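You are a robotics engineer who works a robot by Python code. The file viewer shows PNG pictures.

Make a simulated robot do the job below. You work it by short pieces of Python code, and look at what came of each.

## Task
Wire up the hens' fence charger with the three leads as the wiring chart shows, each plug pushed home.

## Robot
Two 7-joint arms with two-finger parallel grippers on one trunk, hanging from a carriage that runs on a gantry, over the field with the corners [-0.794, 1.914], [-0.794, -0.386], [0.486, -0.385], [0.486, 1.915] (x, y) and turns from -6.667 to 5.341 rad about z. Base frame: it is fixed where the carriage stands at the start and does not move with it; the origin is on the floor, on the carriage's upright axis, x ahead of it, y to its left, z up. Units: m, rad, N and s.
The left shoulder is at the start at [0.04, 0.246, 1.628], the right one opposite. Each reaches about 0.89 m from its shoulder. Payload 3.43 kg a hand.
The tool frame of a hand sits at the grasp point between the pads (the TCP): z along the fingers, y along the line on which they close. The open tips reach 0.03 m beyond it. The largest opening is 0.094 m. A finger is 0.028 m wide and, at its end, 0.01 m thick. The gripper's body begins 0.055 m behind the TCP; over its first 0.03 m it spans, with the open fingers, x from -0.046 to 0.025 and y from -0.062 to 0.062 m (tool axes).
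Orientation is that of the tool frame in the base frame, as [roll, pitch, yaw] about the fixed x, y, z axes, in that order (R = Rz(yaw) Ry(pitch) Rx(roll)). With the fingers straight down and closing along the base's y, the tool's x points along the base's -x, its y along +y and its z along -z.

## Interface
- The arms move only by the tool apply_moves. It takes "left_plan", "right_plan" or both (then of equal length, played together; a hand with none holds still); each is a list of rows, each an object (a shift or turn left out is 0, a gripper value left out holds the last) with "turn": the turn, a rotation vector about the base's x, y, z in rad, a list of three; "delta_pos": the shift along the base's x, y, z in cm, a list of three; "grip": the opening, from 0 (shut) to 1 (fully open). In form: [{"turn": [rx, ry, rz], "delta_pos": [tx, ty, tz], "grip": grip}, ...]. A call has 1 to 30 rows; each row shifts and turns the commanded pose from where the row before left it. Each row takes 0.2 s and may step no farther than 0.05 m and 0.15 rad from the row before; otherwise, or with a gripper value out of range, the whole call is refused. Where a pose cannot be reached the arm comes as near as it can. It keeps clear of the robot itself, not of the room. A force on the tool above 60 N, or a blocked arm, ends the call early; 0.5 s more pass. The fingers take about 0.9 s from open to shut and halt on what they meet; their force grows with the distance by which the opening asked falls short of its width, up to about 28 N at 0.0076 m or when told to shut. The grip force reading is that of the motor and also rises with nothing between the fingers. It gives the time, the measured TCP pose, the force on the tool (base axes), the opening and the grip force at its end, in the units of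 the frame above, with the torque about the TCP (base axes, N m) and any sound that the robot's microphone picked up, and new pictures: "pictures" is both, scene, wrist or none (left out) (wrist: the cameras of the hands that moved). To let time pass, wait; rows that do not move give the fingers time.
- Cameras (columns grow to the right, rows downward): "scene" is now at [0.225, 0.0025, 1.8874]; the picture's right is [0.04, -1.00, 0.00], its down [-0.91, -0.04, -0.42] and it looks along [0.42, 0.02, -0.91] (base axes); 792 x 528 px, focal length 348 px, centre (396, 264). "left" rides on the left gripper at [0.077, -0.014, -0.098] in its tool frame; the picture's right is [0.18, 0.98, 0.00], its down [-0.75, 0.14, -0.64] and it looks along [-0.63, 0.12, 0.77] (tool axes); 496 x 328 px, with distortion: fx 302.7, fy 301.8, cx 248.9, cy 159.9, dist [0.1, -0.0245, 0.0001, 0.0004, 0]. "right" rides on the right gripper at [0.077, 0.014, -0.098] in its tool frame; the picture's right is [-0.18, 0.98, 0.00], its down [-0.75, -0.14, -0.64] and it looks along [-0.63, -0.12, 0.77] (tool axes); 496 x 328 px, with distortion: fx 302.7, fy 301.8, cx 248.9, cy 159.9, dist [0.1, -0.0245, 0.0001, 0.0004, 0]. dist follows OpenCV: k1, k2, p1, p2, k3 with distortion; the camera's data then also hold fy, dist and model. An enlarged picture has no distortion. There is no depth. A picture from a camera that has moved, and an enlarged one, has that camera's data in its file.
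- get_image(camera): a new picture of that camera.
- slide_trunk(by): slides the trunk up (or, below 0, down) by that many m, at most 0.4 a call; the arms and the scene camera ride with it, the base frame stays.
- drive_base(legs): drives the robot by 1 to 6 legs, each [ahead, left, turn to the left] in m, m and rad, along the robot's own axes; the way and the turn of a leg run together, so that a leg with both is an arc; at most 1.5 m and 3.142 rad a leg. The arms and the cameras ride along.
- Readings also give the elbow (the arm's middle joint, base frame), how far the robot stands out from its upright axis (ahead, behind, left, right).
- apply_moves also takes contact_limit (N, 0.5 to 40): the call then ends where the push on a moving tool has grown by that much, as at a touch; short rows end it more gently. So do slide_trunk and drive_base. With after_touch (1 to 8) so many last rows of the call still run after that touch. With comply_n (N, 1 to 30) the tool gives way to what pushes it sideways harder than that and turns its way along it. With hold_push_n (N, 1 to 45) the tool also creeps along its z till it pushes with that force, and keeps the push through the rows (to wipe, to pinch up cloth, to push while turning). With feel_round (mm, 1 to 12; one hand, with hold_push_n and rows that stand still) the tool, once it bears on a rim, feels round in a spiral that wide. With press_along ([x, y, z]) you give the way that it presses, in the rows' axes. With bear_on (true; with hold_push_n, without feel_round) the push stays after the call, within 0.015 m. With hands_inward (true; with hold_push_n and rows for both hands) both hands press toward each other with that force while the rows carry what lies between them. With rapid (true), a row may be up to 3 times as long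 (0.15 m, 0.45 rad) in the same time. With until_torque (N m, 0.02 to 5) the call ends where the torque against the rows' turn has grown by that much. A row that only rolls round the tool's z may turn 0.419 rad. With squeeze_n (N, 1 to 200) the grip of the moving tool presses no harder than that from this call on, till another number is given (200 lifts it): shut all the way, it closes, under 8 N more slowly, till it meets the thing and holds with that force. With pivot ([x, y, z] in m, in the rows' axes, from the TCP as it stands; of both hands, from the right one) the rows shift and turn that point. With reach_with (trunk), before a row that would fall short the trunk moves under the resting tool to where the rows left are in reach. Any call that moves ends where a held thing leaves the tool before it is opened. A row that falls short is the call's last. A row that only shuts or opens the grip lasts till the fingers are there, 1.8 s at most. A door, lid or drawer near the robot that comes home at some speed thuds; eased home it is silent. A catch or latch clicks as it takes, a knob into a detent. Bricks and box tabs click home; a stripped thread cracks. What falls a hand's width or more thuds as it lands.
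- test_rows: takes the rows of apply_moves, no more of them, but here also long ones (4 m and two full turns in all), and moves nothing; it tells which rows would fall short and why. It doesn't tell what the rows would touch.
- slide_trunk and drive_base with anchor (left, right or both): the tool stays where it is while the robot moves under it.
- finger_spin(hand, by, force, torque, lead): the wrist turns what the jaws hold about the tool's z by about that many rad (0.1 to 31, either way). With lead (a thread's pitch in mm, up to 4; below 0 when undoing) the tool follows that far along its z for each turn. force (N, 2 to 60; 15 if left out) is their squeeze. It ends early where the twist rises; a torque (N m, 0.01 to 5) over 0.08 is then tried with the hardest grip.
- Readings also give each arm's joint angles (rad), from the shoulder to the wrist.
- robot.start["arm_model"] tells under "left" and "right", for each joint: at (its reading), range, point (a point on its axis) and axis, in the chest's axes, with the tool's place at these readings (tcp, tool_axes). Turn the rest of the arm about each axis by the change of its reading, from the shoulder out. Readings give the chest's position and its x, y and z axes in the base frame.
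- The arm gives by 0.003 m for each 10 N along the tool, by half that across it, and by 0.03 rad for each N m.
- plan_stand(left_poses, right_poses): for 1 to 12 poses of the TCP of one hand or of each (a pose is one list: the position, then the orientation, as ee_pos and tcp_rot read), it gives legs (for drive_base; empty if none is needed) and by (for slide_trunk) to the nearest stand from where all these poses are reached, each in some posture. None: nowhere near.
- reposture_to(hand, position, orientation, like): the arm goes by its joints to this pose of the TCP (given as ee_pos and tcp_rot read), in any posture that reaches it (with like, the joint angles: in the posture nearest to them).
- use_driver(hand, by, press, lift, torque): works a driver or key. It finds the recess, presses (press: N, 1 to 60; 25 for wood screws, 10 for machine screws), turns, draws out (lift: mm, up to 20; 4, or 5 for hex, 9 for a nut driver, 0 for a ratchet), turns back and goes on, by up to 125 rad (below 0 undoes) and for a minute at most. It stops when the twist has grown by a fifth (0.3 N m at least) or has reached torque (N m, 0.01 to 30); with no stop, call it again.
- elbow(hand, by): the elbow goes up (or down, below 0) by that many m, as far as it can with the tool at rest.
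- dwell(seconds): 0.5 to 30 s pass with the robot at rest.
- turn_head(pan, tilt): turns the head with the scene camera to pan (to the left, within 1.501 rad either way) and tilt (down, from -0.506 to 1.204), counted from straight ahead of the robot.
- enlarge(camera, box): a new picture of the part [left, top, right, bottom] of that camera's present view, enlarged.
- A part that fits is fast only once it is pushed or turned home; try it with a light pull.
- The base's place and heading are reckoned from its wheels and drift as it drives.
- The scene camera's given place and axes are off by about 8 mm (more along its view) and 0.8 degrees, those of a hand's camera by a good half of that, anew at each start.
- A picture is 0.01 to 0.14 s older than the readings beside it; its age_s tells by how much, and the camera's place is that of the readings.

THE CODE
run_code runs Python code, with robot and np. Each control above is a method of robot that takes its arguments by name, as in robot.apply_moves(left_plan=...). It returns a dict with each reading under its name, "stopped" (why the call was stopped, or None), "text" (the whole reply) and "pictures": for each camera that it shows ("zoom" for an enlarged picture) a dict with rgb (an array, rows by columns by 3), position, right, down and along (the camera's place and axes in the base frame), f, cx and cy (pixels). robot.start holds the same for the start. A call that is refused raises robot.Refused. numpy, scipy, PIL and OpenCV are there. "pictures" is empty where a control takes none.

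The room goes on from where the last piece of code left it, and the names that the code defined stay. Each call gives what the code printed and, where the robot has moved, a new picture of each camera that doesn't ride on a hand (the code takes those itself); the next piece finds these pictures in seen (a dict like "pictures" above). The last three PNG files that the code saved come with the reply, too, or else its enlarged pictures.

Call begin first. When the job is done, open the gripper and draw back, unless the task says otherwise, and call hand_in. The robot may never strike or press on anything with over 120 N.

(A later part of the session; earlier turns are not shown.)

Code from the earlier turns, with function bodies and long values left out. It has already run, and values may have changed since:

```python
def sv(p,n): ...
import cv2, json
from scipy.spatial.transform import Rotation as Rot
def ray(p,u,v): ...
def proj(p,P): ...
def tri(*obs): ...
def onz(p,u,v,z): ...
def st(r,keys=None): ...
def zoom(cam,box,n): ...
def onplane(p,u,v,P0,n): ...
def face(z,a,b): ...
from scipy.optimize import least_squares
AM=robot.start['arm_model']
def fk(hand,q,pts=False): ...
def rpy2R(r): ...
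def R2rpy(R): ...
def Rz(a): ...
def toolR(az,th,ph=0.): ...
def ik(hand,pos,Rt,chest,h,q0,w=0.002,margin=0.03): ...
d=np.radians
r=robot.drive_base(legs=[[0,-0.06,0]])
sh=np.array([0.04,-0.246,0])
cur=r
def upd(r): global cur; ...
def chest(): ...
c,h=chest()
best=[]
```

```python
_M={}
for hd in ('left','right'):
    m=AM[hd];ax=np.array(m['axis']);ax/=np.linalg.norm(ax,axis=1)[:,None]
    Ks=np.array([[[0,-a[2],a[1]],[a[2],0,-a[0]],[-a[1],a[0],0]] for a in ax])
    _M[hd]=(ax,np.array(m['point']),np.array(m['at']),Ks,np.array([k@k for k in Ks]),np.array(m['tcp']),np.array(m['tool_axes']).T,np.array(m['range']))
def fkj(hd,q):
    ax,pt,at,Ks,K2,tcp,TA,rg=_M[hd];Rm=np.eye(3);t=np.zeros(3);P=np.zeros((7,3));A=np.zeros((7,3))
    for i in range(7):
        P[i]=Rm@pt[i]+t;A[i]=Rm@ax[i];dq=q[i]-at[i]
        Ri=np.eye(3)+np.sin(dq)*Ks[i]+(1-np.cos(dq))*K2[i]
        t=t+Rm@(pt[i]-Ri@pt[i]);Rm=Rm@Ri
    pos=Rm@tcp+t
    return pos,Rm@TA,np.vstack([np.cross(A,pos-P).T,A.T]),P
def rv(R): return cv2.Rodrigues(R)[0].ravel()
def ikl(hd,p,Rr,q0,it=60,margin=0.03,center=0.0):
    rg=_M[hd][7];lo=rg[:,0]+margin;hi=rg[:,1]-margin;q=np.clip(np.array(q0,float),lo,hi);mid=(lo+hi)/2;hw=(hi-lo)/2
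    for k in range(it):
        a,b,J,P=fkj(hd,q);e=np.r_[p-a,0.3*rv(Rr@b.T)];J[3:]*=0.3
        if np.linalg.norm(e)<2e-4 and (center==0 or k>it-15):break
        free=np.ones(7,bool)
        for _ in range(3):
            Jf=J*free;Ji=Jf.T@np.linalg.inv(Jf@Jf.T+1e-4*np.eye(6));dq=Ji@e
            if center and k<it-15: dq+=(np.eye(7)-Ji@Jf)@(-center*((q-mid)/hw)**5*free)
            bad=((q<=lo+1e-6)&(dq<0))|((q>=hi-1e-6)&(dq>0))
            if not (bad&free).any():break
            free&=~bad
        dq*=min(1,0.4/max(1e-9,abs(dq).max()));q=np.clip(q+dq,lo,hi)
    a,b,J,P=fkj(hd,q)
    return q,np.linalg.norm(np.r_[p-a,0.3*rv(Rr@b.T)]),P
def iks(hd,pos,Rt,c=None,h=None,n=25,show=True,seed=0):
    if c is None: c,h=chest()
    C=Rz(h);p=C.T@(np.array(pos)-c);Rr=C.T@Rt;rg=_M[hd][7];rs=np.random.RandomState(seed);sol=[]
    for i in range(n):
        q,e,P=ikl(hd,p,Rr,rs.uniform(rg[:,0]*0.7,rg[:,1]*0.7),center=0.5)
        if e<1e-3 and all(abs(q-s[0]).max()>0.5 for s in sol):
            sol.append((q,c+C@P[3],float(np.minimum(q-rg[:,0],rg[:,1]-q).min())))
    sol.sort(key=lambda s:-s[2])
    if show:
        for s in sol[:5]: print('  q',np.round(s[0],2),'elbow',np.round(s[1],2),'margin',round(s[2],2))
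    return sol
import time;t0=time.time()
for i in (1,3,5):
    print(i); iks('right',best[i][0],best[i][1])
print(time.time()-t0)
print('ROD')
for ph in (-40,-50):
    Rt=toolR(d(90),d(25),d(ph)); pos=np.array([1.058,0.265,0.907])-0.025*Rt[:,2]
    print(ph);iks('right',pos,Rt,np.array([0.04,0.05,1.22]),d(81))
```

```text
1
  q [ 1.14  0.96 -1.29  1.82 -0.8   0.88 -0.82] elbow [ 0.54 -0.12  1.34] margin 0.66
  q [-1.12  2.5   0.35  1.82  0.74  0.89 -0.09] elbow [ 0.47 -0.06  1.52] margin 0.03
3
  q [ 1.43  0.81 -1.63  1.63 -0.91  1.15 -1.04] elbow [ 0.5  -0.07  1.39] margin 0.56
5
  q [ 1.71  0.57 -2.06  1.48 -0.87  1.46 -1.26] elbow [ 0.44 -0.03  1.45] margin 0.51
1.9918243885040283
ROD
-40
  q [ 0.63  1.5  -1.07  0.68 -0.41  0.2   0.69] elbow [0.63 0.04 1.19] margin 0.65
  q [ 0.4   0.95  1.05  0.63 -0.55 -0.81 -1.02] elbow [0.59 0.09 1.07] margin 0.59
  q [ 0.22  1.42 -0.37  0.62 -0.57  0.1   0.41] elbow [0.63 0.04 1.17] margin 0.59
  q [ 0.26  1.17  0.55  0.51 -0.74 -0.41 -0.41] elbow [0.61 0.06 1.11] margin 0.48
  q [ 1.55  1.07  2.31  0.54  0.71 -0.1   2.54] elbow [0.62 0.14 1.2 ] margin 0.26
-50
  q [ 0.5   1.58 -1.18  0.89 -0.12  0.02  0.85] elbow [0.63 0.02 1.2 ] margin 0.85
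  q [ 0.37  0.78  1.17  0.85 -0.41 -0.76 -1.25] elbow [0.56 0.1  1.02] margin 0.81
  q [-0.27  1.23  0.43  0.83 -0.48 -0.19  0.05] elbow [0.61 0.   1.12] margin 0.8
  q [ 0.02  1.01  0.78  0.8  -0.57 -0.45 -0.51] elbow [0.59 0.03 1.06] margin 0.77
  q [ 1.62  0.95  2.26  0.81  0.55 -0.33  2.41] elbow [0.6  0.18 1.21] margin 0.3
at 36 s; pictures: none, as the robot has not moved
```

```python
def brief(r,hand='right'):
    extra=[l for l in r['text'].split('\n') if not any(l.startswith(k) for k in ('clock','left_','right_','trunk travel','robot x','stands out','chest','head pan','stops so far'))]
    print(hand,'pos',r[hand+'_ee_pos'],'rot',r[hand+'_tcp_rot'],'F',r[hand+'_force'],'T',r[hand+'_ft_torque'],'w',r[hand+'_gripper_width'],'gf',r[hand+'_grasp_force'])
    print('   q',r[hand+'_joint angles'],'elbow',r[hand+'_elbow'],'chest',r['chest position'],'t',r['clock'],extra)
def repo(hand,pos,Rt,like=None):
    kw={} if like is None else dict(like=[float(x) for x in like])
    r=upd(robot.reposture_to(hand=hand,position=[float(x) for x in pos],orientation=R2rpy(Rt),**kw));brief(r,hand);return r
def cam(n,fn=None):
    p=robot.get_image(camera=n)['pictures'][n]
    if fn: sv(p,fn)
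    return p
r=upd(robot.slide_trunk(by=0.1));brief(r)
pos=best[3][0]+[0,0,0.1]
repo('right',pos,best[3][1],[1.43,0.81,-1.63,1.63,-0.91,1.15,-1.04])
pT=cam('right','r.png');print({k:v for k,v in pT.items() if k!='rgb'})
```

```text
right pos [0.2692, -0.0398, 1.1168] rot [-3.14, 0.002, -1.536] F [-0.6, -0.4, -0.1] T [0.0, 0.0, 0.03] w 0.0939 gf 0.0
   q [1.306, 0.929, -1.778, 2.157, -1.302, -0.365, 2.768] elbow [0.5367, -0.1093, 1.4609] chest [0.0452, -0.3826, 1.5279] t 37.4 []
right pos [0.1276, 0.0391, 1.3274] rot [-1.834, 0.001, 2.217] F [-0.5, 0.0, -0.4] T [-0.02, 0.0, 0.03] w 0.0939 gf 0.1
   q [1.447, 0.808, -1.655, 1.639, -0.873, 1.152, -1.025] elbow [0.5009, -0.072, 1.4933] chest [0.045, -0.3836, 1.5288] t 42.1 []
{'position': array([0.159 , 0.1606, 1.3383]), 'right': array([ 0.3158,  0.0071, -0.9488]), 'down': array([ 0.9189, -0.2512,  0.304 ]), 'along': array([-0.2362, -0.9679, -0.0859]), 'f': 302.7, 'cx': 248.9, 'cy': 159.9, 'fy': 301.8, 'dist': array([ 0.1   , -0.0245,  0.0001,  0.0004,  0.    ]), 'model': 'radial', 'age_s': 0.026}
at 42 s; pictures: scene, r.png
```

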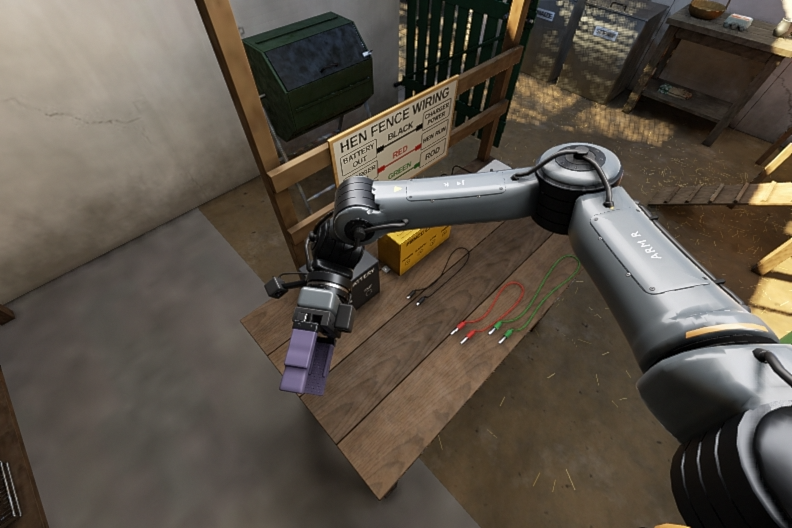

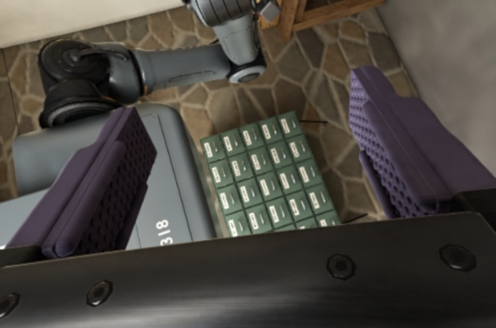

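```python
z=zoom('scene',[240,270,390,400],'a.png')
c,h=chest()
for nm,cc,p_,Rt in [('pick black',[0.04,0.03,1.45],[0.54,0.21,0.9],toolR(d(180),d(25))),
  ('pick green',[0.04,0.03,1.45],[0.64,-0.07,0.9],toolR(d(180),d(25))),
  ('OUT',[0.04,0.03,1.45],[0.406,0.25,0.93],toolR(d(90),d(25))),
  ('LOW',[0.04,0.03,1.45],[0.685,0.25,0.93],toolR(d(90),d(25))),
  ('HEN',[0.04,0.03,1.3],[0.91,0.25,0.93],toolR(d(90),d(25),d(-20)))]:
    print(nm); iks('right',p_,Rt,np.array(cc),d(81))
```

```text
pick black
  q [ 0.14  1.34 -0.92  1.53 -0.86  0.23 -0.16] elbow [0.61 0.01 1.35] margin 0.61
  q [ 1.23  0.29  2.32  1.43  1.3  -0.07  1.16] elbow [0.45 0.3  1.32] margin 0.17
  q [ 0.24 -0.15  1.33  1.57 -0.55 -1.98 -2.43] elbow [0.28 0.12 1.12] margin 0.03
pick green
  q [-0.22  1.57 -1.44  1.37  0.02  0.63 -0.17] elbow [ 0.62 -0.02  1.42] margin 0.93
  q [ 2.56  1.57  2.06  1.37  0.02  0.63 -0.17] elbow [ 0.62 -0.02  1.42] margin 0.41
  q [-1.01  0.96  0.45  1.15 -1.24  0.18 -1.05] elbow [ 0.55 -0.15  1.33] margin 0.14
  q [-0.17  0.19  1.37  1.33  0.55 -1.98  2.58] elbow [ 0.37 -0.03  1.13] margin 0.03
  q [ 0.02  0.19  1.79  1.33 -0.55 -1.98 -2.94] elbow [0.38 0.02 1.12] margin 0.03
OUT
  q [-0.69  0.27  0.28  2.12 -0.71 -0.87  0.56] elbow [ 0.36 -0.17  1.18] margin 0.4
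  q [ 0.08  1.35 -1.19  2.14 -0.02 -0.71  1.36] elbow [ 0.61 -0.    1.35] margin 0.38
  q [ 1.36 -0.2   2.54  2.1   0.95 -1.04  2.67] elbow [0.29 0.36 1.36] margin 0.03
LOW
  q [ 0.23  1.54 -1.25  1.55 -0.12  0.06  1.42] elbow [ 0.63 -0.    1.41] margin 0.97
  q [-0.52  0.83  0.46  1.45 -0.95 -0.28  0.7 ] elbow [ 0.53 -0.09  1.25] margin 0.51
  q [ 0.41  0.    1.6   1.49 -0.75 -1.55 -0.99] elbow [0.34 0.16 1.14] margin 0.4
  q [ 0.43 -0.05  1.5   1.55 -0.12 -1.56 -1.53] elbow [0.33 0.17 1.14] margin 0.35
  q [ 1.31  0.49  2.33  1.4   1.15 -0.5   2.54] elbow [0.51 0.27 1.35] margin 0.23
HEN
  q [ 0.47  1.65 -1.18  1.17 -0.37  0.22  1.13] elbow [ 0.63 -0.01  1.3 ] margin 0.91
  q [ 0.38  0.59  1.32  1.07 -0.82 -1.3  -0.8 ] elbow [0.52 0.1  1.06] margin 0.64
  q [-0.3   1.13  0.6   1.01 -1.01 -0.28  0.36] elbow [ 0.6  -0.03  1.17] margin 0.46
  q [ 1.74  0.88  2.27  1.06  0.86 -0.08  2.4 ] elbow [0.59 0.18 1.31] margin 0.29
at 42 s; pictures: a.png
```

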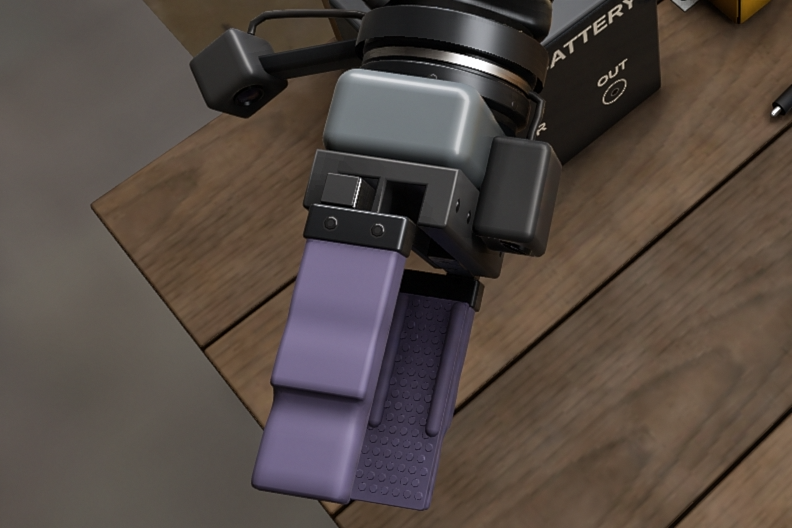

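```python
s=iks('right',[0.5,-0.3,1.15],toolR(d(100),d(20)))
like=min(s,key=lambda x:abs(x[0]-np.array([0.2,1.4,-1.2,1.6,0,0,1.3])).sum())[0]
repo('right',[0.5,-0.3,1.15],toolR(d(100),d(20)),like)
x,y,hh=cur['robot x, y, heading']
D=np.array([0.032-x,0.03-y]);leg=[float(D@[np.cos(hh),np.sin(hh)]),float(D@[-np.sin(hh),np.cos(hh)]),0]
r=upd(robot.drive_base(legs=[leg,[0,0,float(d(81)-hh)]]));print(r['text'])
r=upd(robot.turn_head(pan=-1.3,tilt=0.95))
```

```text
q [ 2.34  1.08  1.77  2.42  1.01 -0.23  1.18] elbow [ 0.6  -0.22  1.62] margin 0.09
  q [-0.27  2.05 -1.7   2.43  0.74 -0.2   1.14] elbow [ 0.6  -0.29  1.65] margin 0.08
  q [-1.12  0.1   1.2   2.4  -1.43 -0.3   0.8 ] elbow [ 0.36 -0.63  1.37] margin 0.03
right pos [0.5, -0.3001, 1.1504] rot [-3.141, 0.347, -1.397] F [0.3, -0.4, 0.2] T [0.01, -0.01, 0.04] w 0.0939 gf 0.1
   q [-0.244, 2.068, -1.717, 2.435, 0.726, -0.187, 1.143] elbow [0.6005, -0.2957, 1.6579] chest [0.0432, -0.3821, 1.5264] t 46.3 []
clock: 49.7
left_ee_pos: [-0.1145, 0.3189, 1.0926]
left_tcp_rot: [-3.141, 0.0, -1.719]
left_force: [0.8, 0.5, 0.5]
left_ft_torque: [-0.02, 0.02, 0.04]
left_gripper_width: 0.0942
left_grasp_force: 0.0
left_joint angles: [-0.447, 0.117, -0.243, 2.323, -0.005, -1.864, 0.274]
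left_elbow: [-0.2577, -0.0055, 1.2081]
right_ee_pos: [0.492, 0.0295, 1.15]
right_tcp_rot: [3.141, 0.346, -1.578]
right_force: [-0.7, 1.1, -0.7]
right_ft_torque: [0.0, 0.01, 0.0]
right_gripper_width: 0.0939
right_grasp_force: 0.0
right_joint angles: [-0.244, 2.068, -1.717, 2.435, 0.726, -0.187, 1.141]
right_elbow: [0.5911, 0.0156, 1.6569]
trunk travel left (down, up): [-0.678, 0.103]
robot x, y, heading: [0.0275, 0.0299, 1.421]
stands out: [0.311, 0.151, 0.34, 0.627]
chest position: [0.0286, 0.0299, 1.5257]
chest axes: [[0.147, 0.9891, 0.0], [-0.9891, 0.147, 0.0], [0.0, 0.0, 1.0]]
head pan, tilt: [-0.798, 0.948]
stops so far: 3
at 51 s; pictures: scene
```

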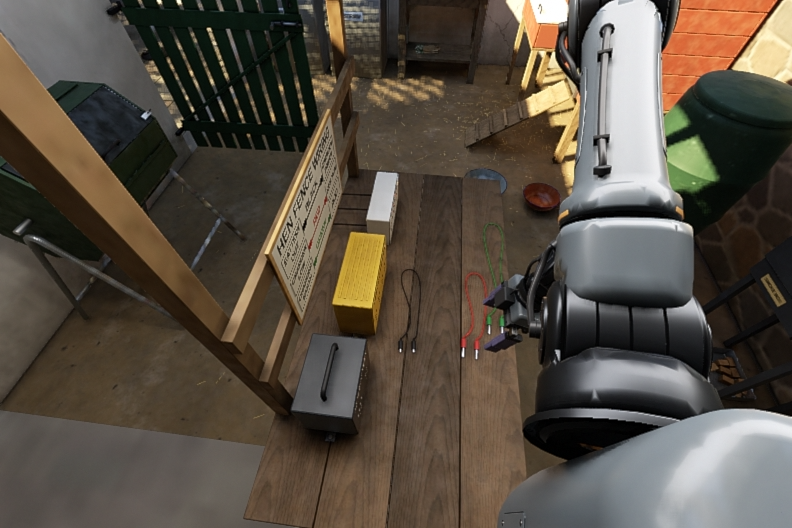

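```python
x,y,hh=cur['robot x, y, heading'];D=np.array([0.040-x,0.04-y])
r=upd(robot.drive_base(legs=[[float(D@[np.cos(hh),np.sin(hh)]),float(D@[-np.sin(hh),np.cos(hh)]),0]]));brief(r);print(r['robot x, y, heading'])
def pose(hand='right'): return np.array(cur[hand+'_ee_pos']),rpy2R(cur[hand+'_tcp_rot'])
def rows_to(pos,Rt=None,hand='right',step=0.03,astep=0.1,grip=None):
    p0,R0=pose(hand);dp=np.array(pos)-p0;w=np.zeros(3) if Rt is None else rv(Rt@R0.T)
    n=int(max(1,np.ceil(np.linalg.norm(dp)/step),np.ceil(np.linalg.norm(w)/astep)));n=min(n,30)
    row={'delta_pos':[float(v) for v in dp*100/n],'turn':[float(v) for v in w/n]}
    if grip is not None: row['grip']=float(grip)
    return [dict(row) for _ in range(n)]
def go(pos,Rt=None,hand='right',step=0.03,astep=0.1,grip=None,quiet=False,**kw):
    rows=rows_to(pos,Rt,hand,step,astep,grip)
    r=upd(robot.apply_moves(**{hand+'_plan':rows},**kw))
    err=np.linalg.norm(np.array(r[hand+'_ee_pos'])-pos)
    if not quiet or r['stopped'] or err>0.004: brief(r,hand);print('   err',round(err,4),r['stopped'])
    return r
def grip(g,hand='right',**kw):
    r=upd(robot.apply_moves(**{hand+'_plan':[{'grip':float(g)}]},**kw));brief(r,hand);return r
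r=upd(robot.slide_trunk(by=-0.08));brief(r)
go([0.60,0.19,0.99],toolR(d(90),d(25)))
p=cam('right','r.png')
```

```text
right pos [0.5048, 0.04, 1.1504] rot [3.141, 0.346, -1.578] F [-0.1, 0.4, -0.6] T [-0.02, -0.02, -0.05] w 0.0939 gf 0.1
   q [-0.244, 2.068, -1.717, 2.435, 0.726, -0.187, 1.141] elbow [0.6045, 0.0251, 1.6576] chest [0.0401, 0.0405, 1.5253] t 52.0 []
[0.0358, 0.042, 1.422]
right pos [0.5053, 0.0393, 1.0699] rot [3.141, 0.346, -1.58] F [-0.5, -0.1, 0.5] T [-0.02, -0.03, -0.03] w 0.0939 gf 0.1
   q [-0.244, 2.068, -1.717, 2.435, 0.726, -0.185, 1.143] elbow [0.6031, 0.028, 1.5758] chest [0.0405, 0.042, 1.4454] t 53.5 []
right pos [0.5951, 0.1886, 0.9891] rot [3.14, 0.433, -1.568] F [-0.3, -0.8, 0.5] T [-0.02, 0.03, 0.04] w 0.0939 gf 0.0
   q [-0.112, 1.847, -1.225, 2.026, 0.213, -0.145, 1.485] elbow [0.6238, 0.0124, 1.5083] chest [0.0405, 0.042, 1.4454] t 55.4 ["right joints allow a turn about the tool's z of: [1.571, -4.712]"]
   err 0.0052 None
at 55 s; pictures: scene, r.png
```

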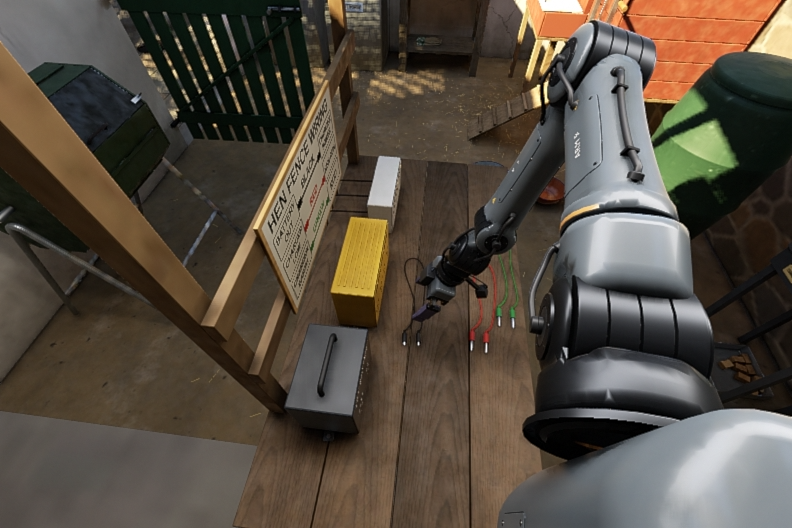

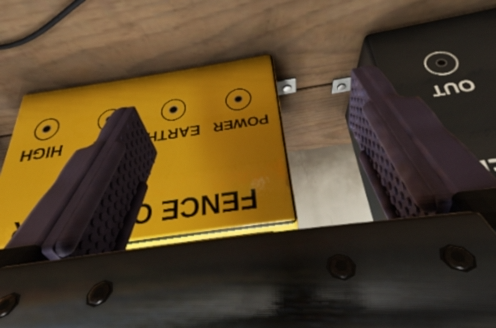

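```python
z1=zoom('right',[150,65,270,145],'a.png')
z2=zoom('right',[395,30,485,90],'b.png')
print({k:v for k,v in z1.items() if k!='rgb'},z1['rgb'].shape)
print({k:v for k,v in p.items() if k!='rgb'})
P0,R0=pose();print(R0.T@(p['position']-P0),R0.T@p['right'],R0.T@p['down'],R0.T@p['along'])
for k,uv in dict(POWER=(238,99),EARTH=(173,109),HIGH=(47,129),OUT=(441,63)).items(): print(k,onplane(p,*uv,[0,0.282,0],np.array([0,1.,0])))
```

```text
{'position': array([0.5815, 0.0791, 1.0436]), 'right': array([-0.9831,  0.1651,  0.0786]), 'down': array([0.1416, 0.4153, 0.8986]), 'along': array([ 0.1157,  0.8947, -0.4316]), 'f': 1235.8, 'cx': 404.7, 'cy': 384.5, 'age_s': 0.041} (324, 496, 3)
{'position': array([0.5815, 0.0791, 1.0436]), 'right': array([-0.9831,  0.1651,  0.0786]), 'down': array([0.1416, 0.4153, 0.8986]), 'along': array([ 0.1157,  0.8947, -0.4316]), 'f': 302.7, 'cx': 248.9, 'cy': 159.9, 'fy': 301.8, 'dist': array([ 0.1   , -0.0245,  0.0001,  0.0004,  0.    ]), 'model': 'radial', 'age_s': 0.041}
[ 0.0765  0.0141 -0.0954] [-0.1853  0.9826  0.0006] [-0.7537 -0.1417 -0.6418] [-0.6307 -0.1194  0.7669]
POWER [0.6124 0.282  0.8886]
EARTH [0.6686 0.282  0.888 ]
HIGH [0.7807 0.282  0.8886]
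OUT [0.4583 0.282  0.889 ]
at 55 s; pictures: a.png, b.png
```

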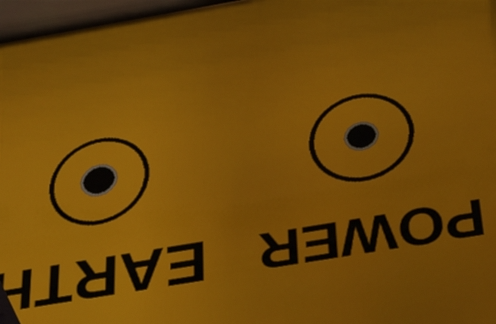

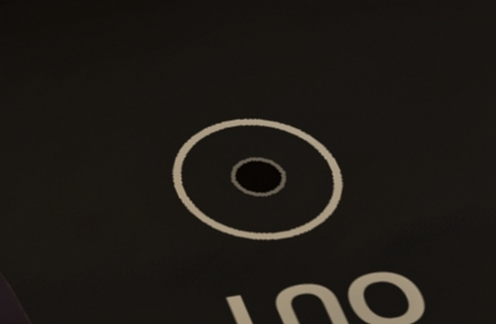

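```python
def zoomat(camn,uv,half=42,fn=None):
    u,v=uv;W,H=(496,328) if camn!='scene' else (792,528)
    hw=half;hh=half*H/W
    u=min(max(u,hw),W-hw);v=min(max(v,hh),H-hh)
    z=robot.enlarge(camera=camn,box=[float(u-hw),float(v-hh),float(u+hw),float(v+hh)])['pictures']['zoom']
    if fn: sv(z,fn)
    return z
def find_hole(z,guess=None,rad=None):
    g=cv2.GaussianBlur(z['rgb'].astype(np.float32).max(2),(0,0),1.2)
    bg=np.median(g);best=None
    if guess is None: guess=np.array(g.shape[::-1])/2
    for thr in (0.45,0.6,0.3):
        m=(g<bg*thr).astype(np.uint8)
        cs,_=cv2.findContours(m,cv2.RETR_LIST,cv2.CHAIN_APPROX_NONE)
        for c in cs:
            A=cv2.contourArea(c)
            if A<80 or A>9000 or len(c)<12: continue
            (cx,cy),(a,b),ang=cv2.fitEllipse(c)
            mm=np.zeros_like(m);cv2.drawContours(mm,[c],-1,1,-1)
            if abs(A/(np.pi*a*b/4)-1)>0.04 or min(a,b)/max(a,b)<0.35 or m[mm>0].mean()<0.95: continue
            dd=np.hypot(cx-guess[0],cy-guess[1])
            if best is None or dd<best[0]: best=(dd,cx,cy,a,b)
        if best: break
    return best
OBS=[]
def observe(name,P,half=42,fn=None):
    p=cam('right');uv=proj(p,P)
    if not(12<uv[0]<484 and 10<uv[1]<215): return None
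    z=zoomat('right',uv,half,fn);b=find_hole(z,proj(z,P))
    if b is None: return None
    P0,R0=pose()
    o=dict(name=name,P0=P0,R0=R0,xy=np.array([(b[1]-z['cx'])/z['f'],(b[2]-z['cy'])/z['f']]),cam=z,uv=b[1:3],ax=b[3:],dd=b[0])
    OBS.append(o);return o
SK=dict(OUT=np.array([0.4583,0.282,0.889]),POWER=np.array([0.6124,0.282,0.8886]),EARTH=np.array([0.6686,0.282,0.888]),LOW=np.array([0.7246,0.282,0.888]),HIGH=np.array([0.7807,0.282,0.8886]))
def obsall(names=None):
    for k in names or SK:
        o=observe(k,SK[k])
        if o: print('  ',k,np.round(o['uv'],1),np.round(o['ax'],1),round(o['dd'],1))
obsall()
go([0.62,0.19,0.965],toolR(d(90),d(25)));obsall()
def retri():
    for k in SK:
        ob=[(o['cam'],*o['uv']) for o in OBS if o['name']==k]
        if len(ob)>1:
            P,e=tri(*ob);print(k,P,e)
retri();p=cam('right','r.png')
```

```text
OUT [253.4 160.3] [28.2 43.6] 3.0
   POWER [248.7 160.5] [32.5 41.5] 1.2
   EARTH [247.6 164.5] [34.6 45.9] 3.2
   HIGH [241.1 163.3] [31.2 47.4] 3.2
right pos [0.6221, 0.1887, 0.9652] rot [-3.142, 0.443, -1.57] F [0.5, -1.1, 0.9] T [-0.04, 0.0, -0.05] w 0.0939 gf 0.2
   q [-0.115, 1.777, -1.222, 1.897, 0.215, -0.079, 1.475] elbow [0.6263, 0.0111, 1.4854] chest [0.0404, 0.042, 1.4454] t 56.2 ["right joints allow a turn about the tool's z of: [1.571, -4.538]"]
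   err 0.0025 None
   POWER [231.  157.1] [35.8 43.8] 17.7
   EARTH [233.3 161.6] [38.8 48. ] 13.0
   HIGH [230.8 160.1] [33.5 48.3] 13.5
POWER [0.6149 0.2984 0.8765] [0.0004, 0.0004]
EARTH [0.6746 0.2964 0.8779] [0.0004, 0.0004]
HIGH [0.7908 0.2915 0.8814] [0.0003, 0.0003]
at 56 s; pictures: scene, r.png
```

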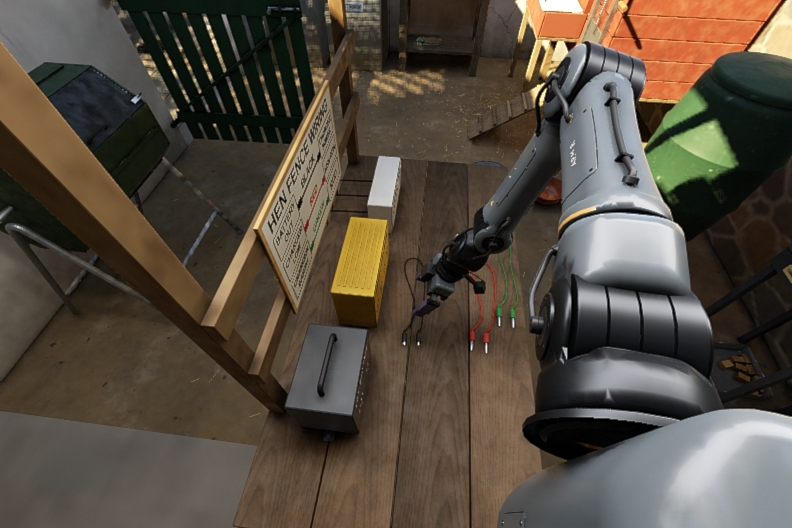

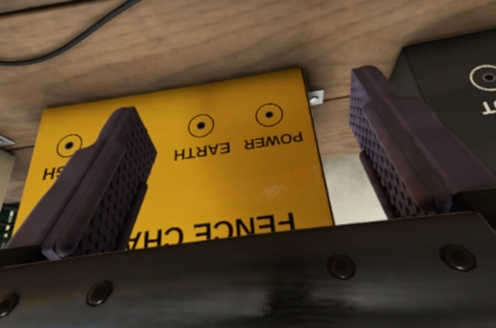

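```python
SK.update(POWER=np.array([0.6149,0.296,0.878]),EARTH=np.array([0.674,0.295,0.878]),LOW=np.array([0.732,0.294,0.879]),HIGH=np.array([0.7908,0.292,0.880]),OUT=np.array([0.452,0.298,0.878]))
def lookpose(T,az,th,ph,dist):
    # pose such that T lies along the camera ray through the TCP, dist beyond the TCP
    Rt=toolR(d(az),d(th),d(ph));v=np.array([-0.0765,-0.0141,0.0954]);v/=np.linalg.norm(v)
    return np.array(T)-Rt@v*dist,Rt
views=[(SK['EARTH'],90,15,0,0.13),(SK['EARTH'],115,15,0,0.14),(SK['EARTH'],90,15,25,0.14),(SK['LOW'],65,15,0,0.14),(SK['LOW'],90,10,-35,0.14),(SK['EARTH'],90,0,0,0.2),(SK['POWER'],90,25,0,0.12)]
for v in views:
    pos,Rt=lookpose(*v);pos[2]=max(pos[2],0.93)
    t=robot.test_rows(right_plan=rows_to(pos,Rt))['text'];print(v[1:],pos,t)
    if 'every row' in t:
        go(pos,Rt,quiet=True);obsall()
retri();p=cam('right','r.png')
```

```text
(90, 15, 0, 0.13) [0.6591 0.1909 0.9544] every row is in reach
   POWER [250.8 171.8] [34.8 46.2] 9.7
   EARTH [245.3 176.7] [38.5 49.2] 15.2
   LOW [234.8 176.5] [35.5 48.2] 18.2
   HIGH [416.7 149.6] [ 9.8 18.6] 172.5
(115, 15, 0, 0.14) [0.7069 0.1866 0.9603] every row is in reach
   POWER [206.8 172.1] [28.3 39.9] 44.0
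   EARTH [198.4 176.1] [36.6 48. ] 51.6
   LOW [181.8 173.7] [39.9 53.3] 65.1
   HIGH [172.4 177.6] [39.1 58.7] 73.6
(90, 15, 25, 0.14) [0.6942 0.1829 0.9594] every row is in reach
   OUT [254.3 164.9] [16.2 36. ] 32.6
   POWER [206.9 178.8] [30.2 40.8] 45.9
   EARTH [203.2 185.4] [37.2 47.4] 50.5
   LOW [190.4 189.7] [39.2 51.1] 62.6
(65, 15, 0, 0.14) [0.6701 0.1992 0.9613] every row is in reach
   EARTH [269.7 177.5] [38.1 53.6] 25.2
   LOW [258.8 177.9] [31.1 46.4] 19.6
   HIGH [261.7 178.8] [25.6 42.5] 22.8
(90, 10, -35, 0.14) [0.6662 0.1895 0.945 ] every row is in reach
   EARTH [263.5 191.2] [42.5 54. ] 32.3
   LOW [256.7 185.8] [34.9 46.7] 25.5
   HIGH [259.5 189.1] [28.2 42.6] 30.1
(90, 0, 0, 0.2) [0.6511 0.1707 1.033 ] every row is in reach
   OUT [392.7 189.4] [16.4 41.2] 32.7
   POWER [247.6 198. ] [20.3 34.9] 35.9
   EARTH [240.5 203. ] [23.2 38.4] 41.8
   LOW [229.7 205. ] [21.7 37.9] 45.9
(90, 25, 0, 0.12) [0.6012 0.1891 0.9308] every row is in reach
   OUT [391.7 145.7] [36.3 53.4] 36.3
   POWER [257.7 153. ] [39.9 46.1] 13.3
   EARTH [254.  156.8] [41.9 50.7] 10.0
   HIGH [242.1 151.2] [33.8 50.2] 12.7
OUT [0.4395 0.3119 0.8671] [0.001, 0.0017, 0.0008, 0.0019]
POWER [0.6152 0.3098 0.8692] [0.0018, 0.0003, 0.0021, 0.0012, 0.0021, 0.0013, 0.0007]
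EARTH [0.678  0.3102 0.8694] [0.0026, 0.001, 0.0013, 0.0007, 0.0024, 0.0014, 0.0034, 0.0012, 0.0011]
LOW [0.7418 0.3126 0.8679] [0.0003, 0.0009, 0.0025, 0.0007, 0.0029, 0.0009]
HIGH [0.7887 0.295  0.88  ] [0.0038, 0.0042, 0.0215, 0.0107, 0.0025, 0.0018, 0.0033]
at 68 s; pictures: scene, r.png
```

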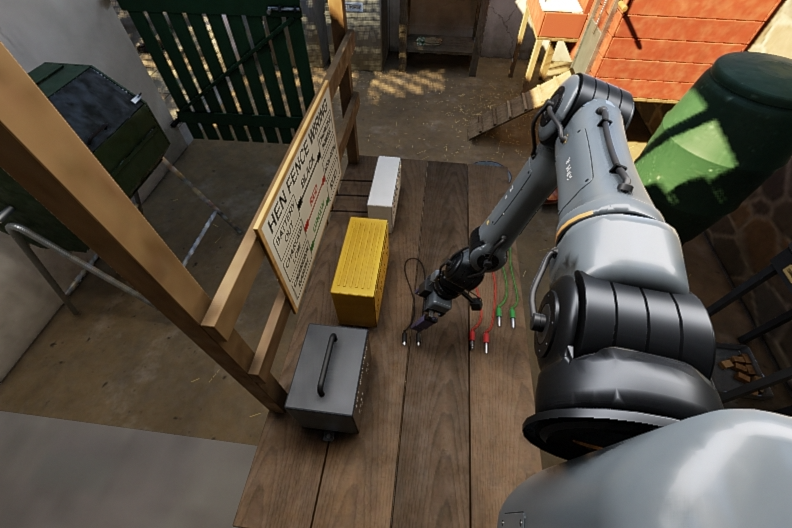

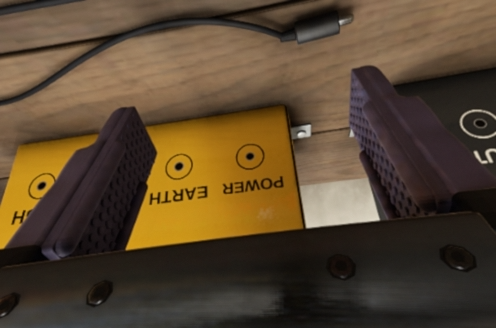

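```python
def camR(p): return np.array([p['right'],p['down'],p['along']]).T
CAL=np.zeros(6)
def corr(p,cal=None):
    cal=CAL if cal is None else cal
    Rc=camR(p);q=dict(p);R2=Rc@Rot.from_rotvec(cal[3:]).as_matrix()
    q['position']=np.array(p['position'])+Rc@cal[:3];q['right'],q['down'],q['along']=R2.T
    return q
def bundle(show=True):
    global CAL
    names=[k for k in SK if sum(o['name']==k for o in OBS)>=2]
    ob=[o for o in OBS if o['name'] in names]
    def f(x):
        out=[]
        for o in ob:
            P=x[6+3*names.index(o['name']):][:3];c=corr(o['cam'],x[:6]);v=camR(c).T@(P-c['position'])
            out+=list((v[:2]/v[2]-o['xy'])*v[2]*1000)
        return np.r_[out,x[:3]/0.005*0.3,x[3:6]/0.009*0.3]
    s=least_squares(f,np.r_[CAL,np.concatenate([SK[k] for k in names])],loss='soft_l1',f_scale=0.5,x_scale=0.01)
    e=f(s.x)[:-6].reshape(-1,2);CAL=s.x[:6]
    for i,k in enumerate(names): SK[k]=s.x[6+3*i:9+3*i]
    if show:
        print('CAL',CAL,'rms',np.sqrt((e**2).mean()))
        for k in names: print(k,SK[k],[round(float(np.hypot(*e[i])),2) for i,o in enumerate(ob) if o['name']==k])
    return ob,e
OBS=[o for o in OBS if o['dd']<100]
ob,e=bundle()
```

```text
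CAL [ 0.0023 -0.0009  0.0067  0.0068  0.0068 -0.0021] rms 0.5300545650679501
OUT [0.4397 0.3092 0.8667] [0.59, 0.82, 0.76, 1.06]
POWER [0.6114 0.3093 0.8673] [0.61, 0.86, 1.29, 0.42, 0.89, 0.36, 0.72]
EARTH [0.6735 0.3096 0.8676] [0.77, 0.69, 1.16, 0.63, 0.92, 0.68, 0.92, 0.26, 0.64]
LOW [0.7358 0.3102 0.8671] [0.9, 0.58, 0.69, 0.64, 0.76, 0.18]
HIGH [0.7977 0.3099 0.8678] [0.93, 0.78, 0.74, 0.48, 0.19, 0.69]
at 68 s; pictures: none, as the robot has not moved
```

```python
go([0.66,0.15,1.08],toolR(d(90),d(15)),quiet=True)
r=upd(robot.slide_trunk(by=-0.12));brief(r)
SK.update(HEN=np.array([0.98,0.31,0.8675]),ORCH=np.array([1.06,0.31,0.8675]),ROD=np.array([1.135,0.31,0.8675]))
pos,Rt=lookpose(SK['ORCH'],65,15,-35,0.2)
print(pos,robot.test_rows(right_plan=rows_to(pos,Rt))['text'])
go(pos,Rt);p=cam('right','r.png')
for k in ('HEN','ORCH','ROD'): print(k,proj(corr(p),SK[k]))
```

```text
right pos [0.6643, 0.1502, 0.9607] rot [3.133, 0.267, -1.568] F [0.9, 0.5, -0.3] T [-0.01, -0.01, 0.0] w 0.0939 gf 0.2
   q [-0.033, 2.15, -1.257, 2.032, 0.038, 0.136, 1.599] elbow [0.5886, 0.0135, 1.4857] chest [0.0407, 0.0417, 1.3273] t 71.2 []
[0.9142 0.2013 0.9507] every row is in reach
right pos [0.9143, 0.2011, 0.9538] rot [-2.508, 0.212, -1.853] F [0.3, 0.2, -0.6] T [-0.03, 0.0, 0.01] w 0.0939 gf 0.1
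   q [-0.185, 1.73, -0.627, 1.351, -0.618, -0.326, 1.644] elbow [0.6263, 0.0267, 1.3532] chest [0.041, 0.043, 1.3233] t 73.5 ["right joints allow a turn about the tool's z of: [1.396, -5.411]"]
   err 0.0032 None
HEN [308.4381 162.1912]
ORCH [245.5294 155.5176]
ROD [204.4113 151.1377]
at 73 s; pictures: scene, r.png
```

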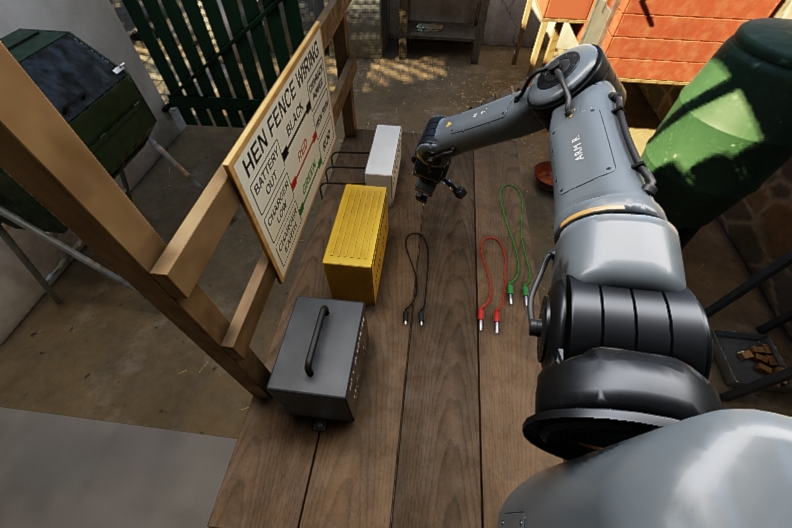

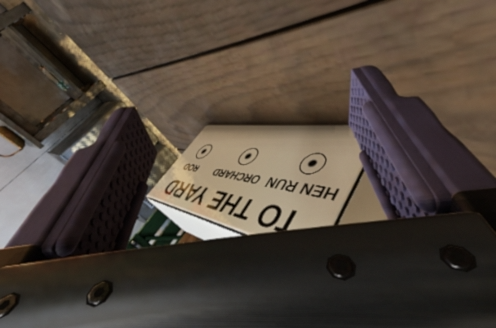

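```python
obsall(['HEN','ORCH','ROD'])
for v in [(SK['ORCH'],70,20,-40,0.14),(SK['HEN'],85,20,-25,0.12)]:
    pos,Rt=lookpose(*v);pos[2]=max(pos[2],0.92)
    t=robot.test_rows(right_plan=rows_to(pos,Rt))['text'];print(v[1:],pos,t)
    if 'every row' in t:
        go(pos,Rt,quiet=True);obsall(['HEN','ORCH','ROD'])
ob,e=bundle();p=cam('right','r.png')
for cz in (1.05,1.1,1.15):
  for y0 in (0.04,0.12,0.2):
    out=[]
    for th,ph in ((25,-50),(25,-60),(15,-60),(25,-65)):
        Rt=toolR(d(90),d(th),d(ph)); pos=SK['ROD']-[0,0.016,0]-0.022*Rt[:,2]
        wr=pos-0.19*Rt[:,2]; s=np.array([0.04,y0,cz])+Rz(d(81))@sh
        out.append(round(float(np.linalg.norm(wr-s)),3))
    print(cz,y0,out)
```

```text
HEN [253.3 186.2] [33.  51.7] 24.4
   ORCH [237.6 181.3] [21.9 40.9] 21.9
   ROD [215.1 176.8] [15.3 34.1] 34.8
(70, 20, -40, 0.14) [0.9642 0.2184 0.92  ] every row is in reach
   HEN [263.1 192.4] [52.1 67. ] 33.0
   ORCH [237.7 181.3] [32.9 50.3] 21.7
   ROD [210.5 170.3] [22.2 41.8] 37.1
(85, 20, -25, 0.12) [0.9327 0.2119 0.92  ] every row is in reach
   HEN [255.5 179.2] [45.3 55.3] 18.8
   ORCH [234.5 174.6] [34.6 49. ] 16.7
CAL [ 0.0021 -0.0004  0.006   0.0086  0.0075 -0.0038] rms 0.5210777774746027
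OUT [0.4395 0.3085 0.8668] [0.68, 0.88, 0.95, 1.12]
POWER [0.6114 0.309  0.8674] [0.73, 0.84, 1.38, 0.41, 0.9, 0.41, 0.79]
EARTH [0.6736 0.3093 0.8678] [0.91, 0.66, 1.19, 0.6, 0.98, 0.67, 0.64, 0.26, 0.62]
LOW [0.736  0.3104 0.8671] [0.83, 0.47, 0.7, 0.54, 0.67, 0.07]
HIGH [0.7981 0.31   0.868 ] [1.04, 0.85, 0.59, 0.51, 0.05, 0.64]
HEN [0.9765 0.3111 0.8666] [0.55, 0.17, 1.23]
ORCH [1.0573 0.3109 0.8666] [0.45, 0.29, 1.03]
ROD [1.1416 0.3127 0.8655] [0.04, 0.04]
1.05 0.04 [0.727, 0.711, 0.709, 0.706]
1.05 0.12 [0.713, 0.697, 0.691, 0.691]
1.05 0.2 [0.708, 0.692, 0.681, 0.686]
1.1 0.04 [0.733, 0.719, 0.717, 0.715]
1.1 0.12 [0.719, 0.705, 0.698, 0.701]
1.1 0.2 [0.714, 0.7, 0.689, 0.695]
1.15 0.04 [0.742, 0.731, 0.727, 0.727]
1.15 0.12 [0.728, 0.717, 0.71, 0.713]
1.15 0.2 [0.723, 0.711, 0.7, 0.708]
at 76 s; pictures: scene, r.png
```

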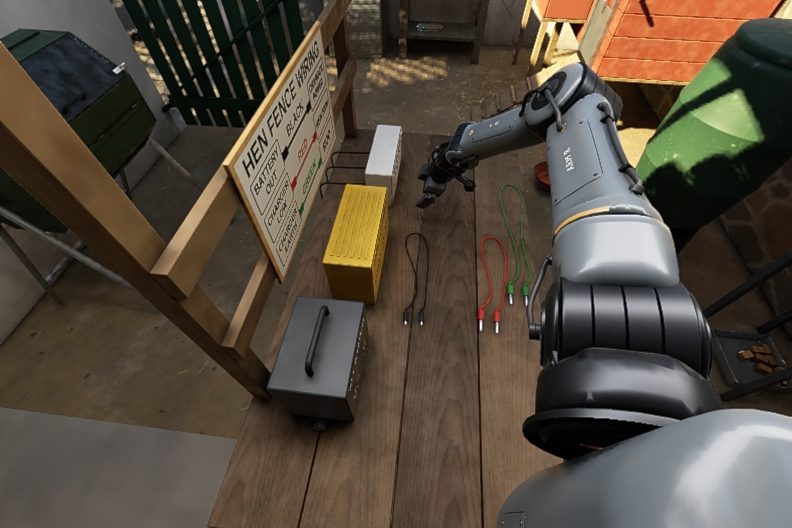

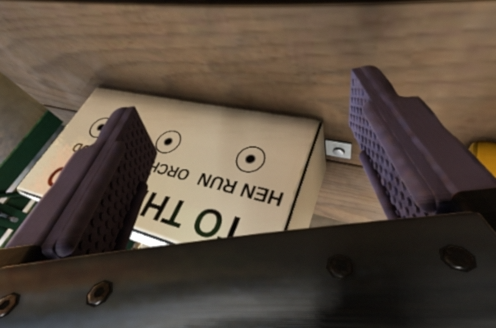

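```python
go([0.72,0.08,1.05],toolR(d(90),d(20),d(-10)))
def drive(dx,dy,dh=0.):
    x,y,hh=cur['robot x, y, heading'];D=np.array([dx,dy])
    r=upd(robot.drive_base(legs=[[float(D@[np.cos(hh),np.sin(hh)]),float(D@[-np.sin(hh),np.cos(hh)]),float(dh)]]));brief(r);print(r['robot x, y, heading'],r['stopped']);return r
drive(0,0.11)
drive(0.05,0)
```

```text
right pos [0.7236, 0.0822, 1.0525] rot [-2.955, 0.346, -1.513] F [0.3, -0.3, 0.3] T [0.0, -0.03, 0.01] w 0.0939 gf 0.1
   q [-0.113, 2.389, -1.552, 2.047, 0.48, 0.185, 1.548] elbow [0.5449, 0.0328, 1.5508] chest [0.0405, 0.0415, 1.3257] t 78.3 ["right joints allow a turn about the tool's z of: [1.571, -4.712]"]
   err 0.0049 None
right pos [0.7227, 0.192, 1.0502] rot [-2.959, 0.342, -1.506] F [0.4, -0.4, -0.4] T [0.02, -0.02, -0.03] w 0.0939 gf 0.0
   q [-0.117, 2.388, -1.548, 2.044, 0.476, 0.19, 1.543] elbow [0.5447, 0.1421, 1.5494] chest [0.0409, 0.1504, 1.3251] t 79.9 []
[0.0406, 0.1523, 1.422] None
right pos [0.7284, 0.1917, 1.0502] rot [-2.959, 0.341, -1.509] F [0.3, -0.8, -0.8] T [0.02, -0.03, 0.02] w 0.0939 gf 0.1
   q [-0.117, 2.389, -1.548, 2.044, 0.478, 0.19, 1.543] elbow [0.5505, 0.1439, 1.5489] chest [0.0449, 0.1503, 1.3264] t 82.5 ["stopped in leg 1: the robot was blocked (the scanner: something stands in the base's way); the commanded pose is now the measured one"]
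[0.0448, 0.151, 1.424] stopped in leg 1: the robot was blocked (the scanner: something stands in the base's way); the commanded pose is now the measured one
at 82 s; pictures: scene
```

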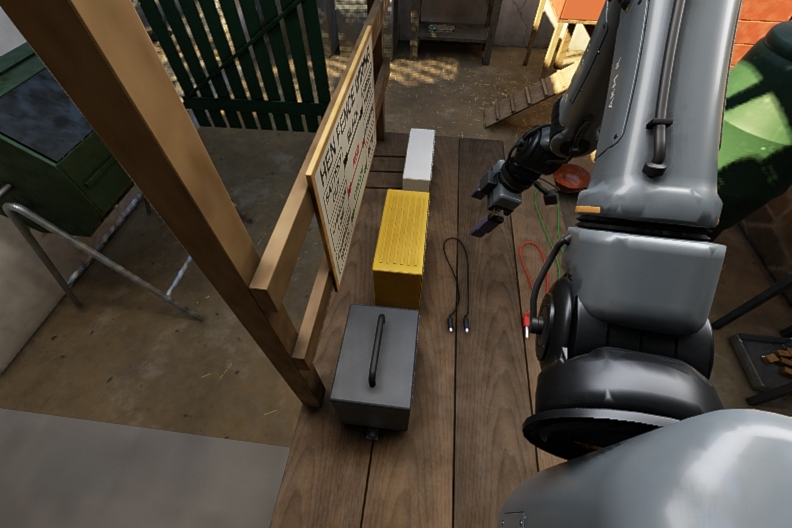

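```python
S=seen['scene']
for uv in ((451,325),(467,326),(527,320)): print(onz(S,*uv,0.83))
r=upd(robot.slide_trunk(by=0.08));brief(r)
r=upd(robot.turn_head(pan=-1.5,tilt=1.0))
pos,Rt=lookpose([0.56,0.22,0.83],180,20,0,0.10)
print(pos,robot.test_rows(right_plan=rows_to(pos,Rt))['text'])
go([0.66,0.17,1.05],toolR(d(180),d(20)))
go(pos,Rt)
p1=cam('right','r.png');z1=zoomat('right',proj(corr(p1),[0.56,0.22,0.83]),90,'a.png')
```

```text
[0.5295 0.2332 0.83  ]
[0.5316 0.1949 0.83  ]
[0.5658 0.05   0.83  ]
right pos [0.7274, 0.1923, 1.1301] rot [-2.955, 0.343, -1.506] F [0.5, 0.2, -0.2] T [0.02, -0.02, 0.0] w 0.0939 gf 0.0
   q [-0.117, 2.389, -1.548, 2.042, 0.476, 0.19, 1.543] elbow [0.5511, 0.1426, 1.6295] chest [0.0452, 0.1502, 1.4046] t 84.0 []
[0.6449 0.2085 0.8816] every row is in reach
right pos [0.6595, 0.171, 1.051] rot [3.139, 0.349, 0.002] F [-0.3, 0.8, -1.3] T [0.0, 0.01, 0.02] w 0.0939 gf 0.1
   q [-0.668, 2.262, -1.189, 1.857, 0.45, 0.6, 0.239] elbow [0.5884, 0.2405, 1.5501] chest [0.0452, 0.1504, 1.4072] t 88.7 ["right joints allow a turn about the tool's z of: [3.142, -3.491]"]
   err 0.0015 None
right pos [0.6467, 0.212, 0.8839] rot [3.139, 0.349, 0.0] F [0.0, -0.1, 0.0] T [-0.03, 0.0, -0.02] w 0.0939 gf 0.1
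   q [-0.826, 1.726, -0.506, 1.55, -0.251, 0.475, -0.044] elbow [0.6353, 0.1501, 1.4072] chest [0.0451, 0.1519, 1.404] t 90.4 ["right joints allow a turn about the tool's z of: [3.142, -3.142]"]
   err 0.0045 None
at 90 s; pictures: scene, r.png, a.png
```

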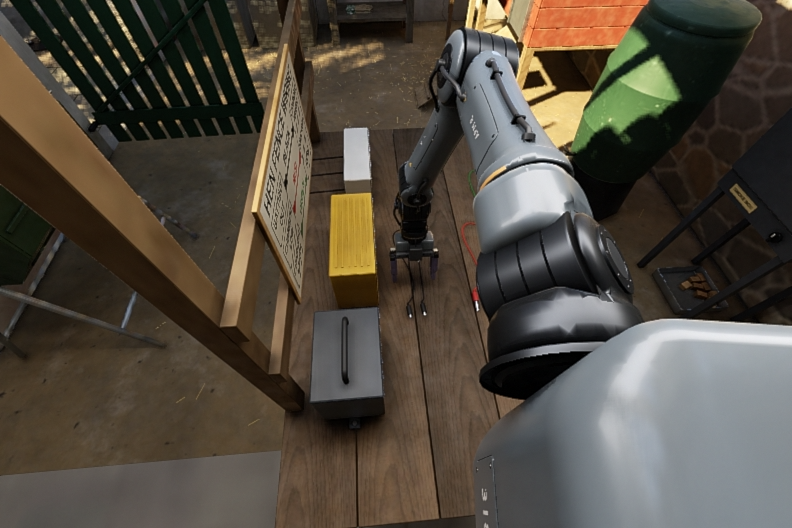

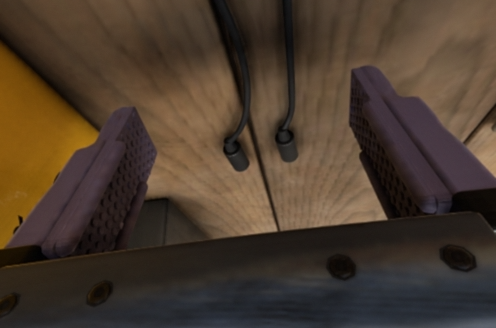

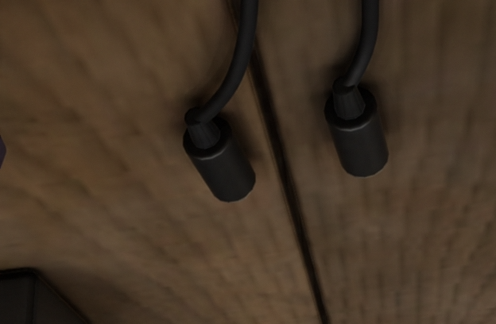

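```python
T=np.array([0.545,0.215,0.83])
pos,Rt=lookpose(T,180,-15,0,0.085);go(pos,Rt)
p2=cam('right');z2=zoomat('right',proj(corr(p2),T),70,'a.png')
pos,Rt=lookpose(T,100,-5,0,0.085);go(pos,Rt)
p3=cam('right','r.png');z3=zoomat('right',proj(corr(p3),T),70,'b.png')
```

```text
right pos [0.5777, 0.201, 0.906] rot [-3.133, -0.266, 0.001] F [-0.5, 0.1, 0.2] T [-0.01, -0.03, 0.02] w 0.0939 gf 0.1
   q [-0.749, 1.817, -0.651, 2.128, -0.19, -0.635, 0.12] elbow [0.6315, 0.1654, 1.4344] chest [0.0452, 0.1517, 1.404] t 92.3 ["right joints allow a turn about the tool's z of: [2.967, -3.316]"]
   err 0.0046 None
right pos [0.5442, 0.1662, 0.8991] rot [3.133, -0.089, -1.4] F [-0.8, 0.4, 0.0] T [0.0, 0.02, -0.05] w 0.0939 gf 0.0
   q [-0.593, 1.798, -0.819, 2.101, -0.246, -0.337, 1.489] elbow [0.6325, 0.1515, 1.4352] chest [0.0451, 0.1515, 1.4027] t 95.7 ["right joints allow a turn about the tool's z of: [1.571, -4.538]"]
   err 0.0016 None
at 96 s; pictures: scene, a.png, r.png, b.png
```

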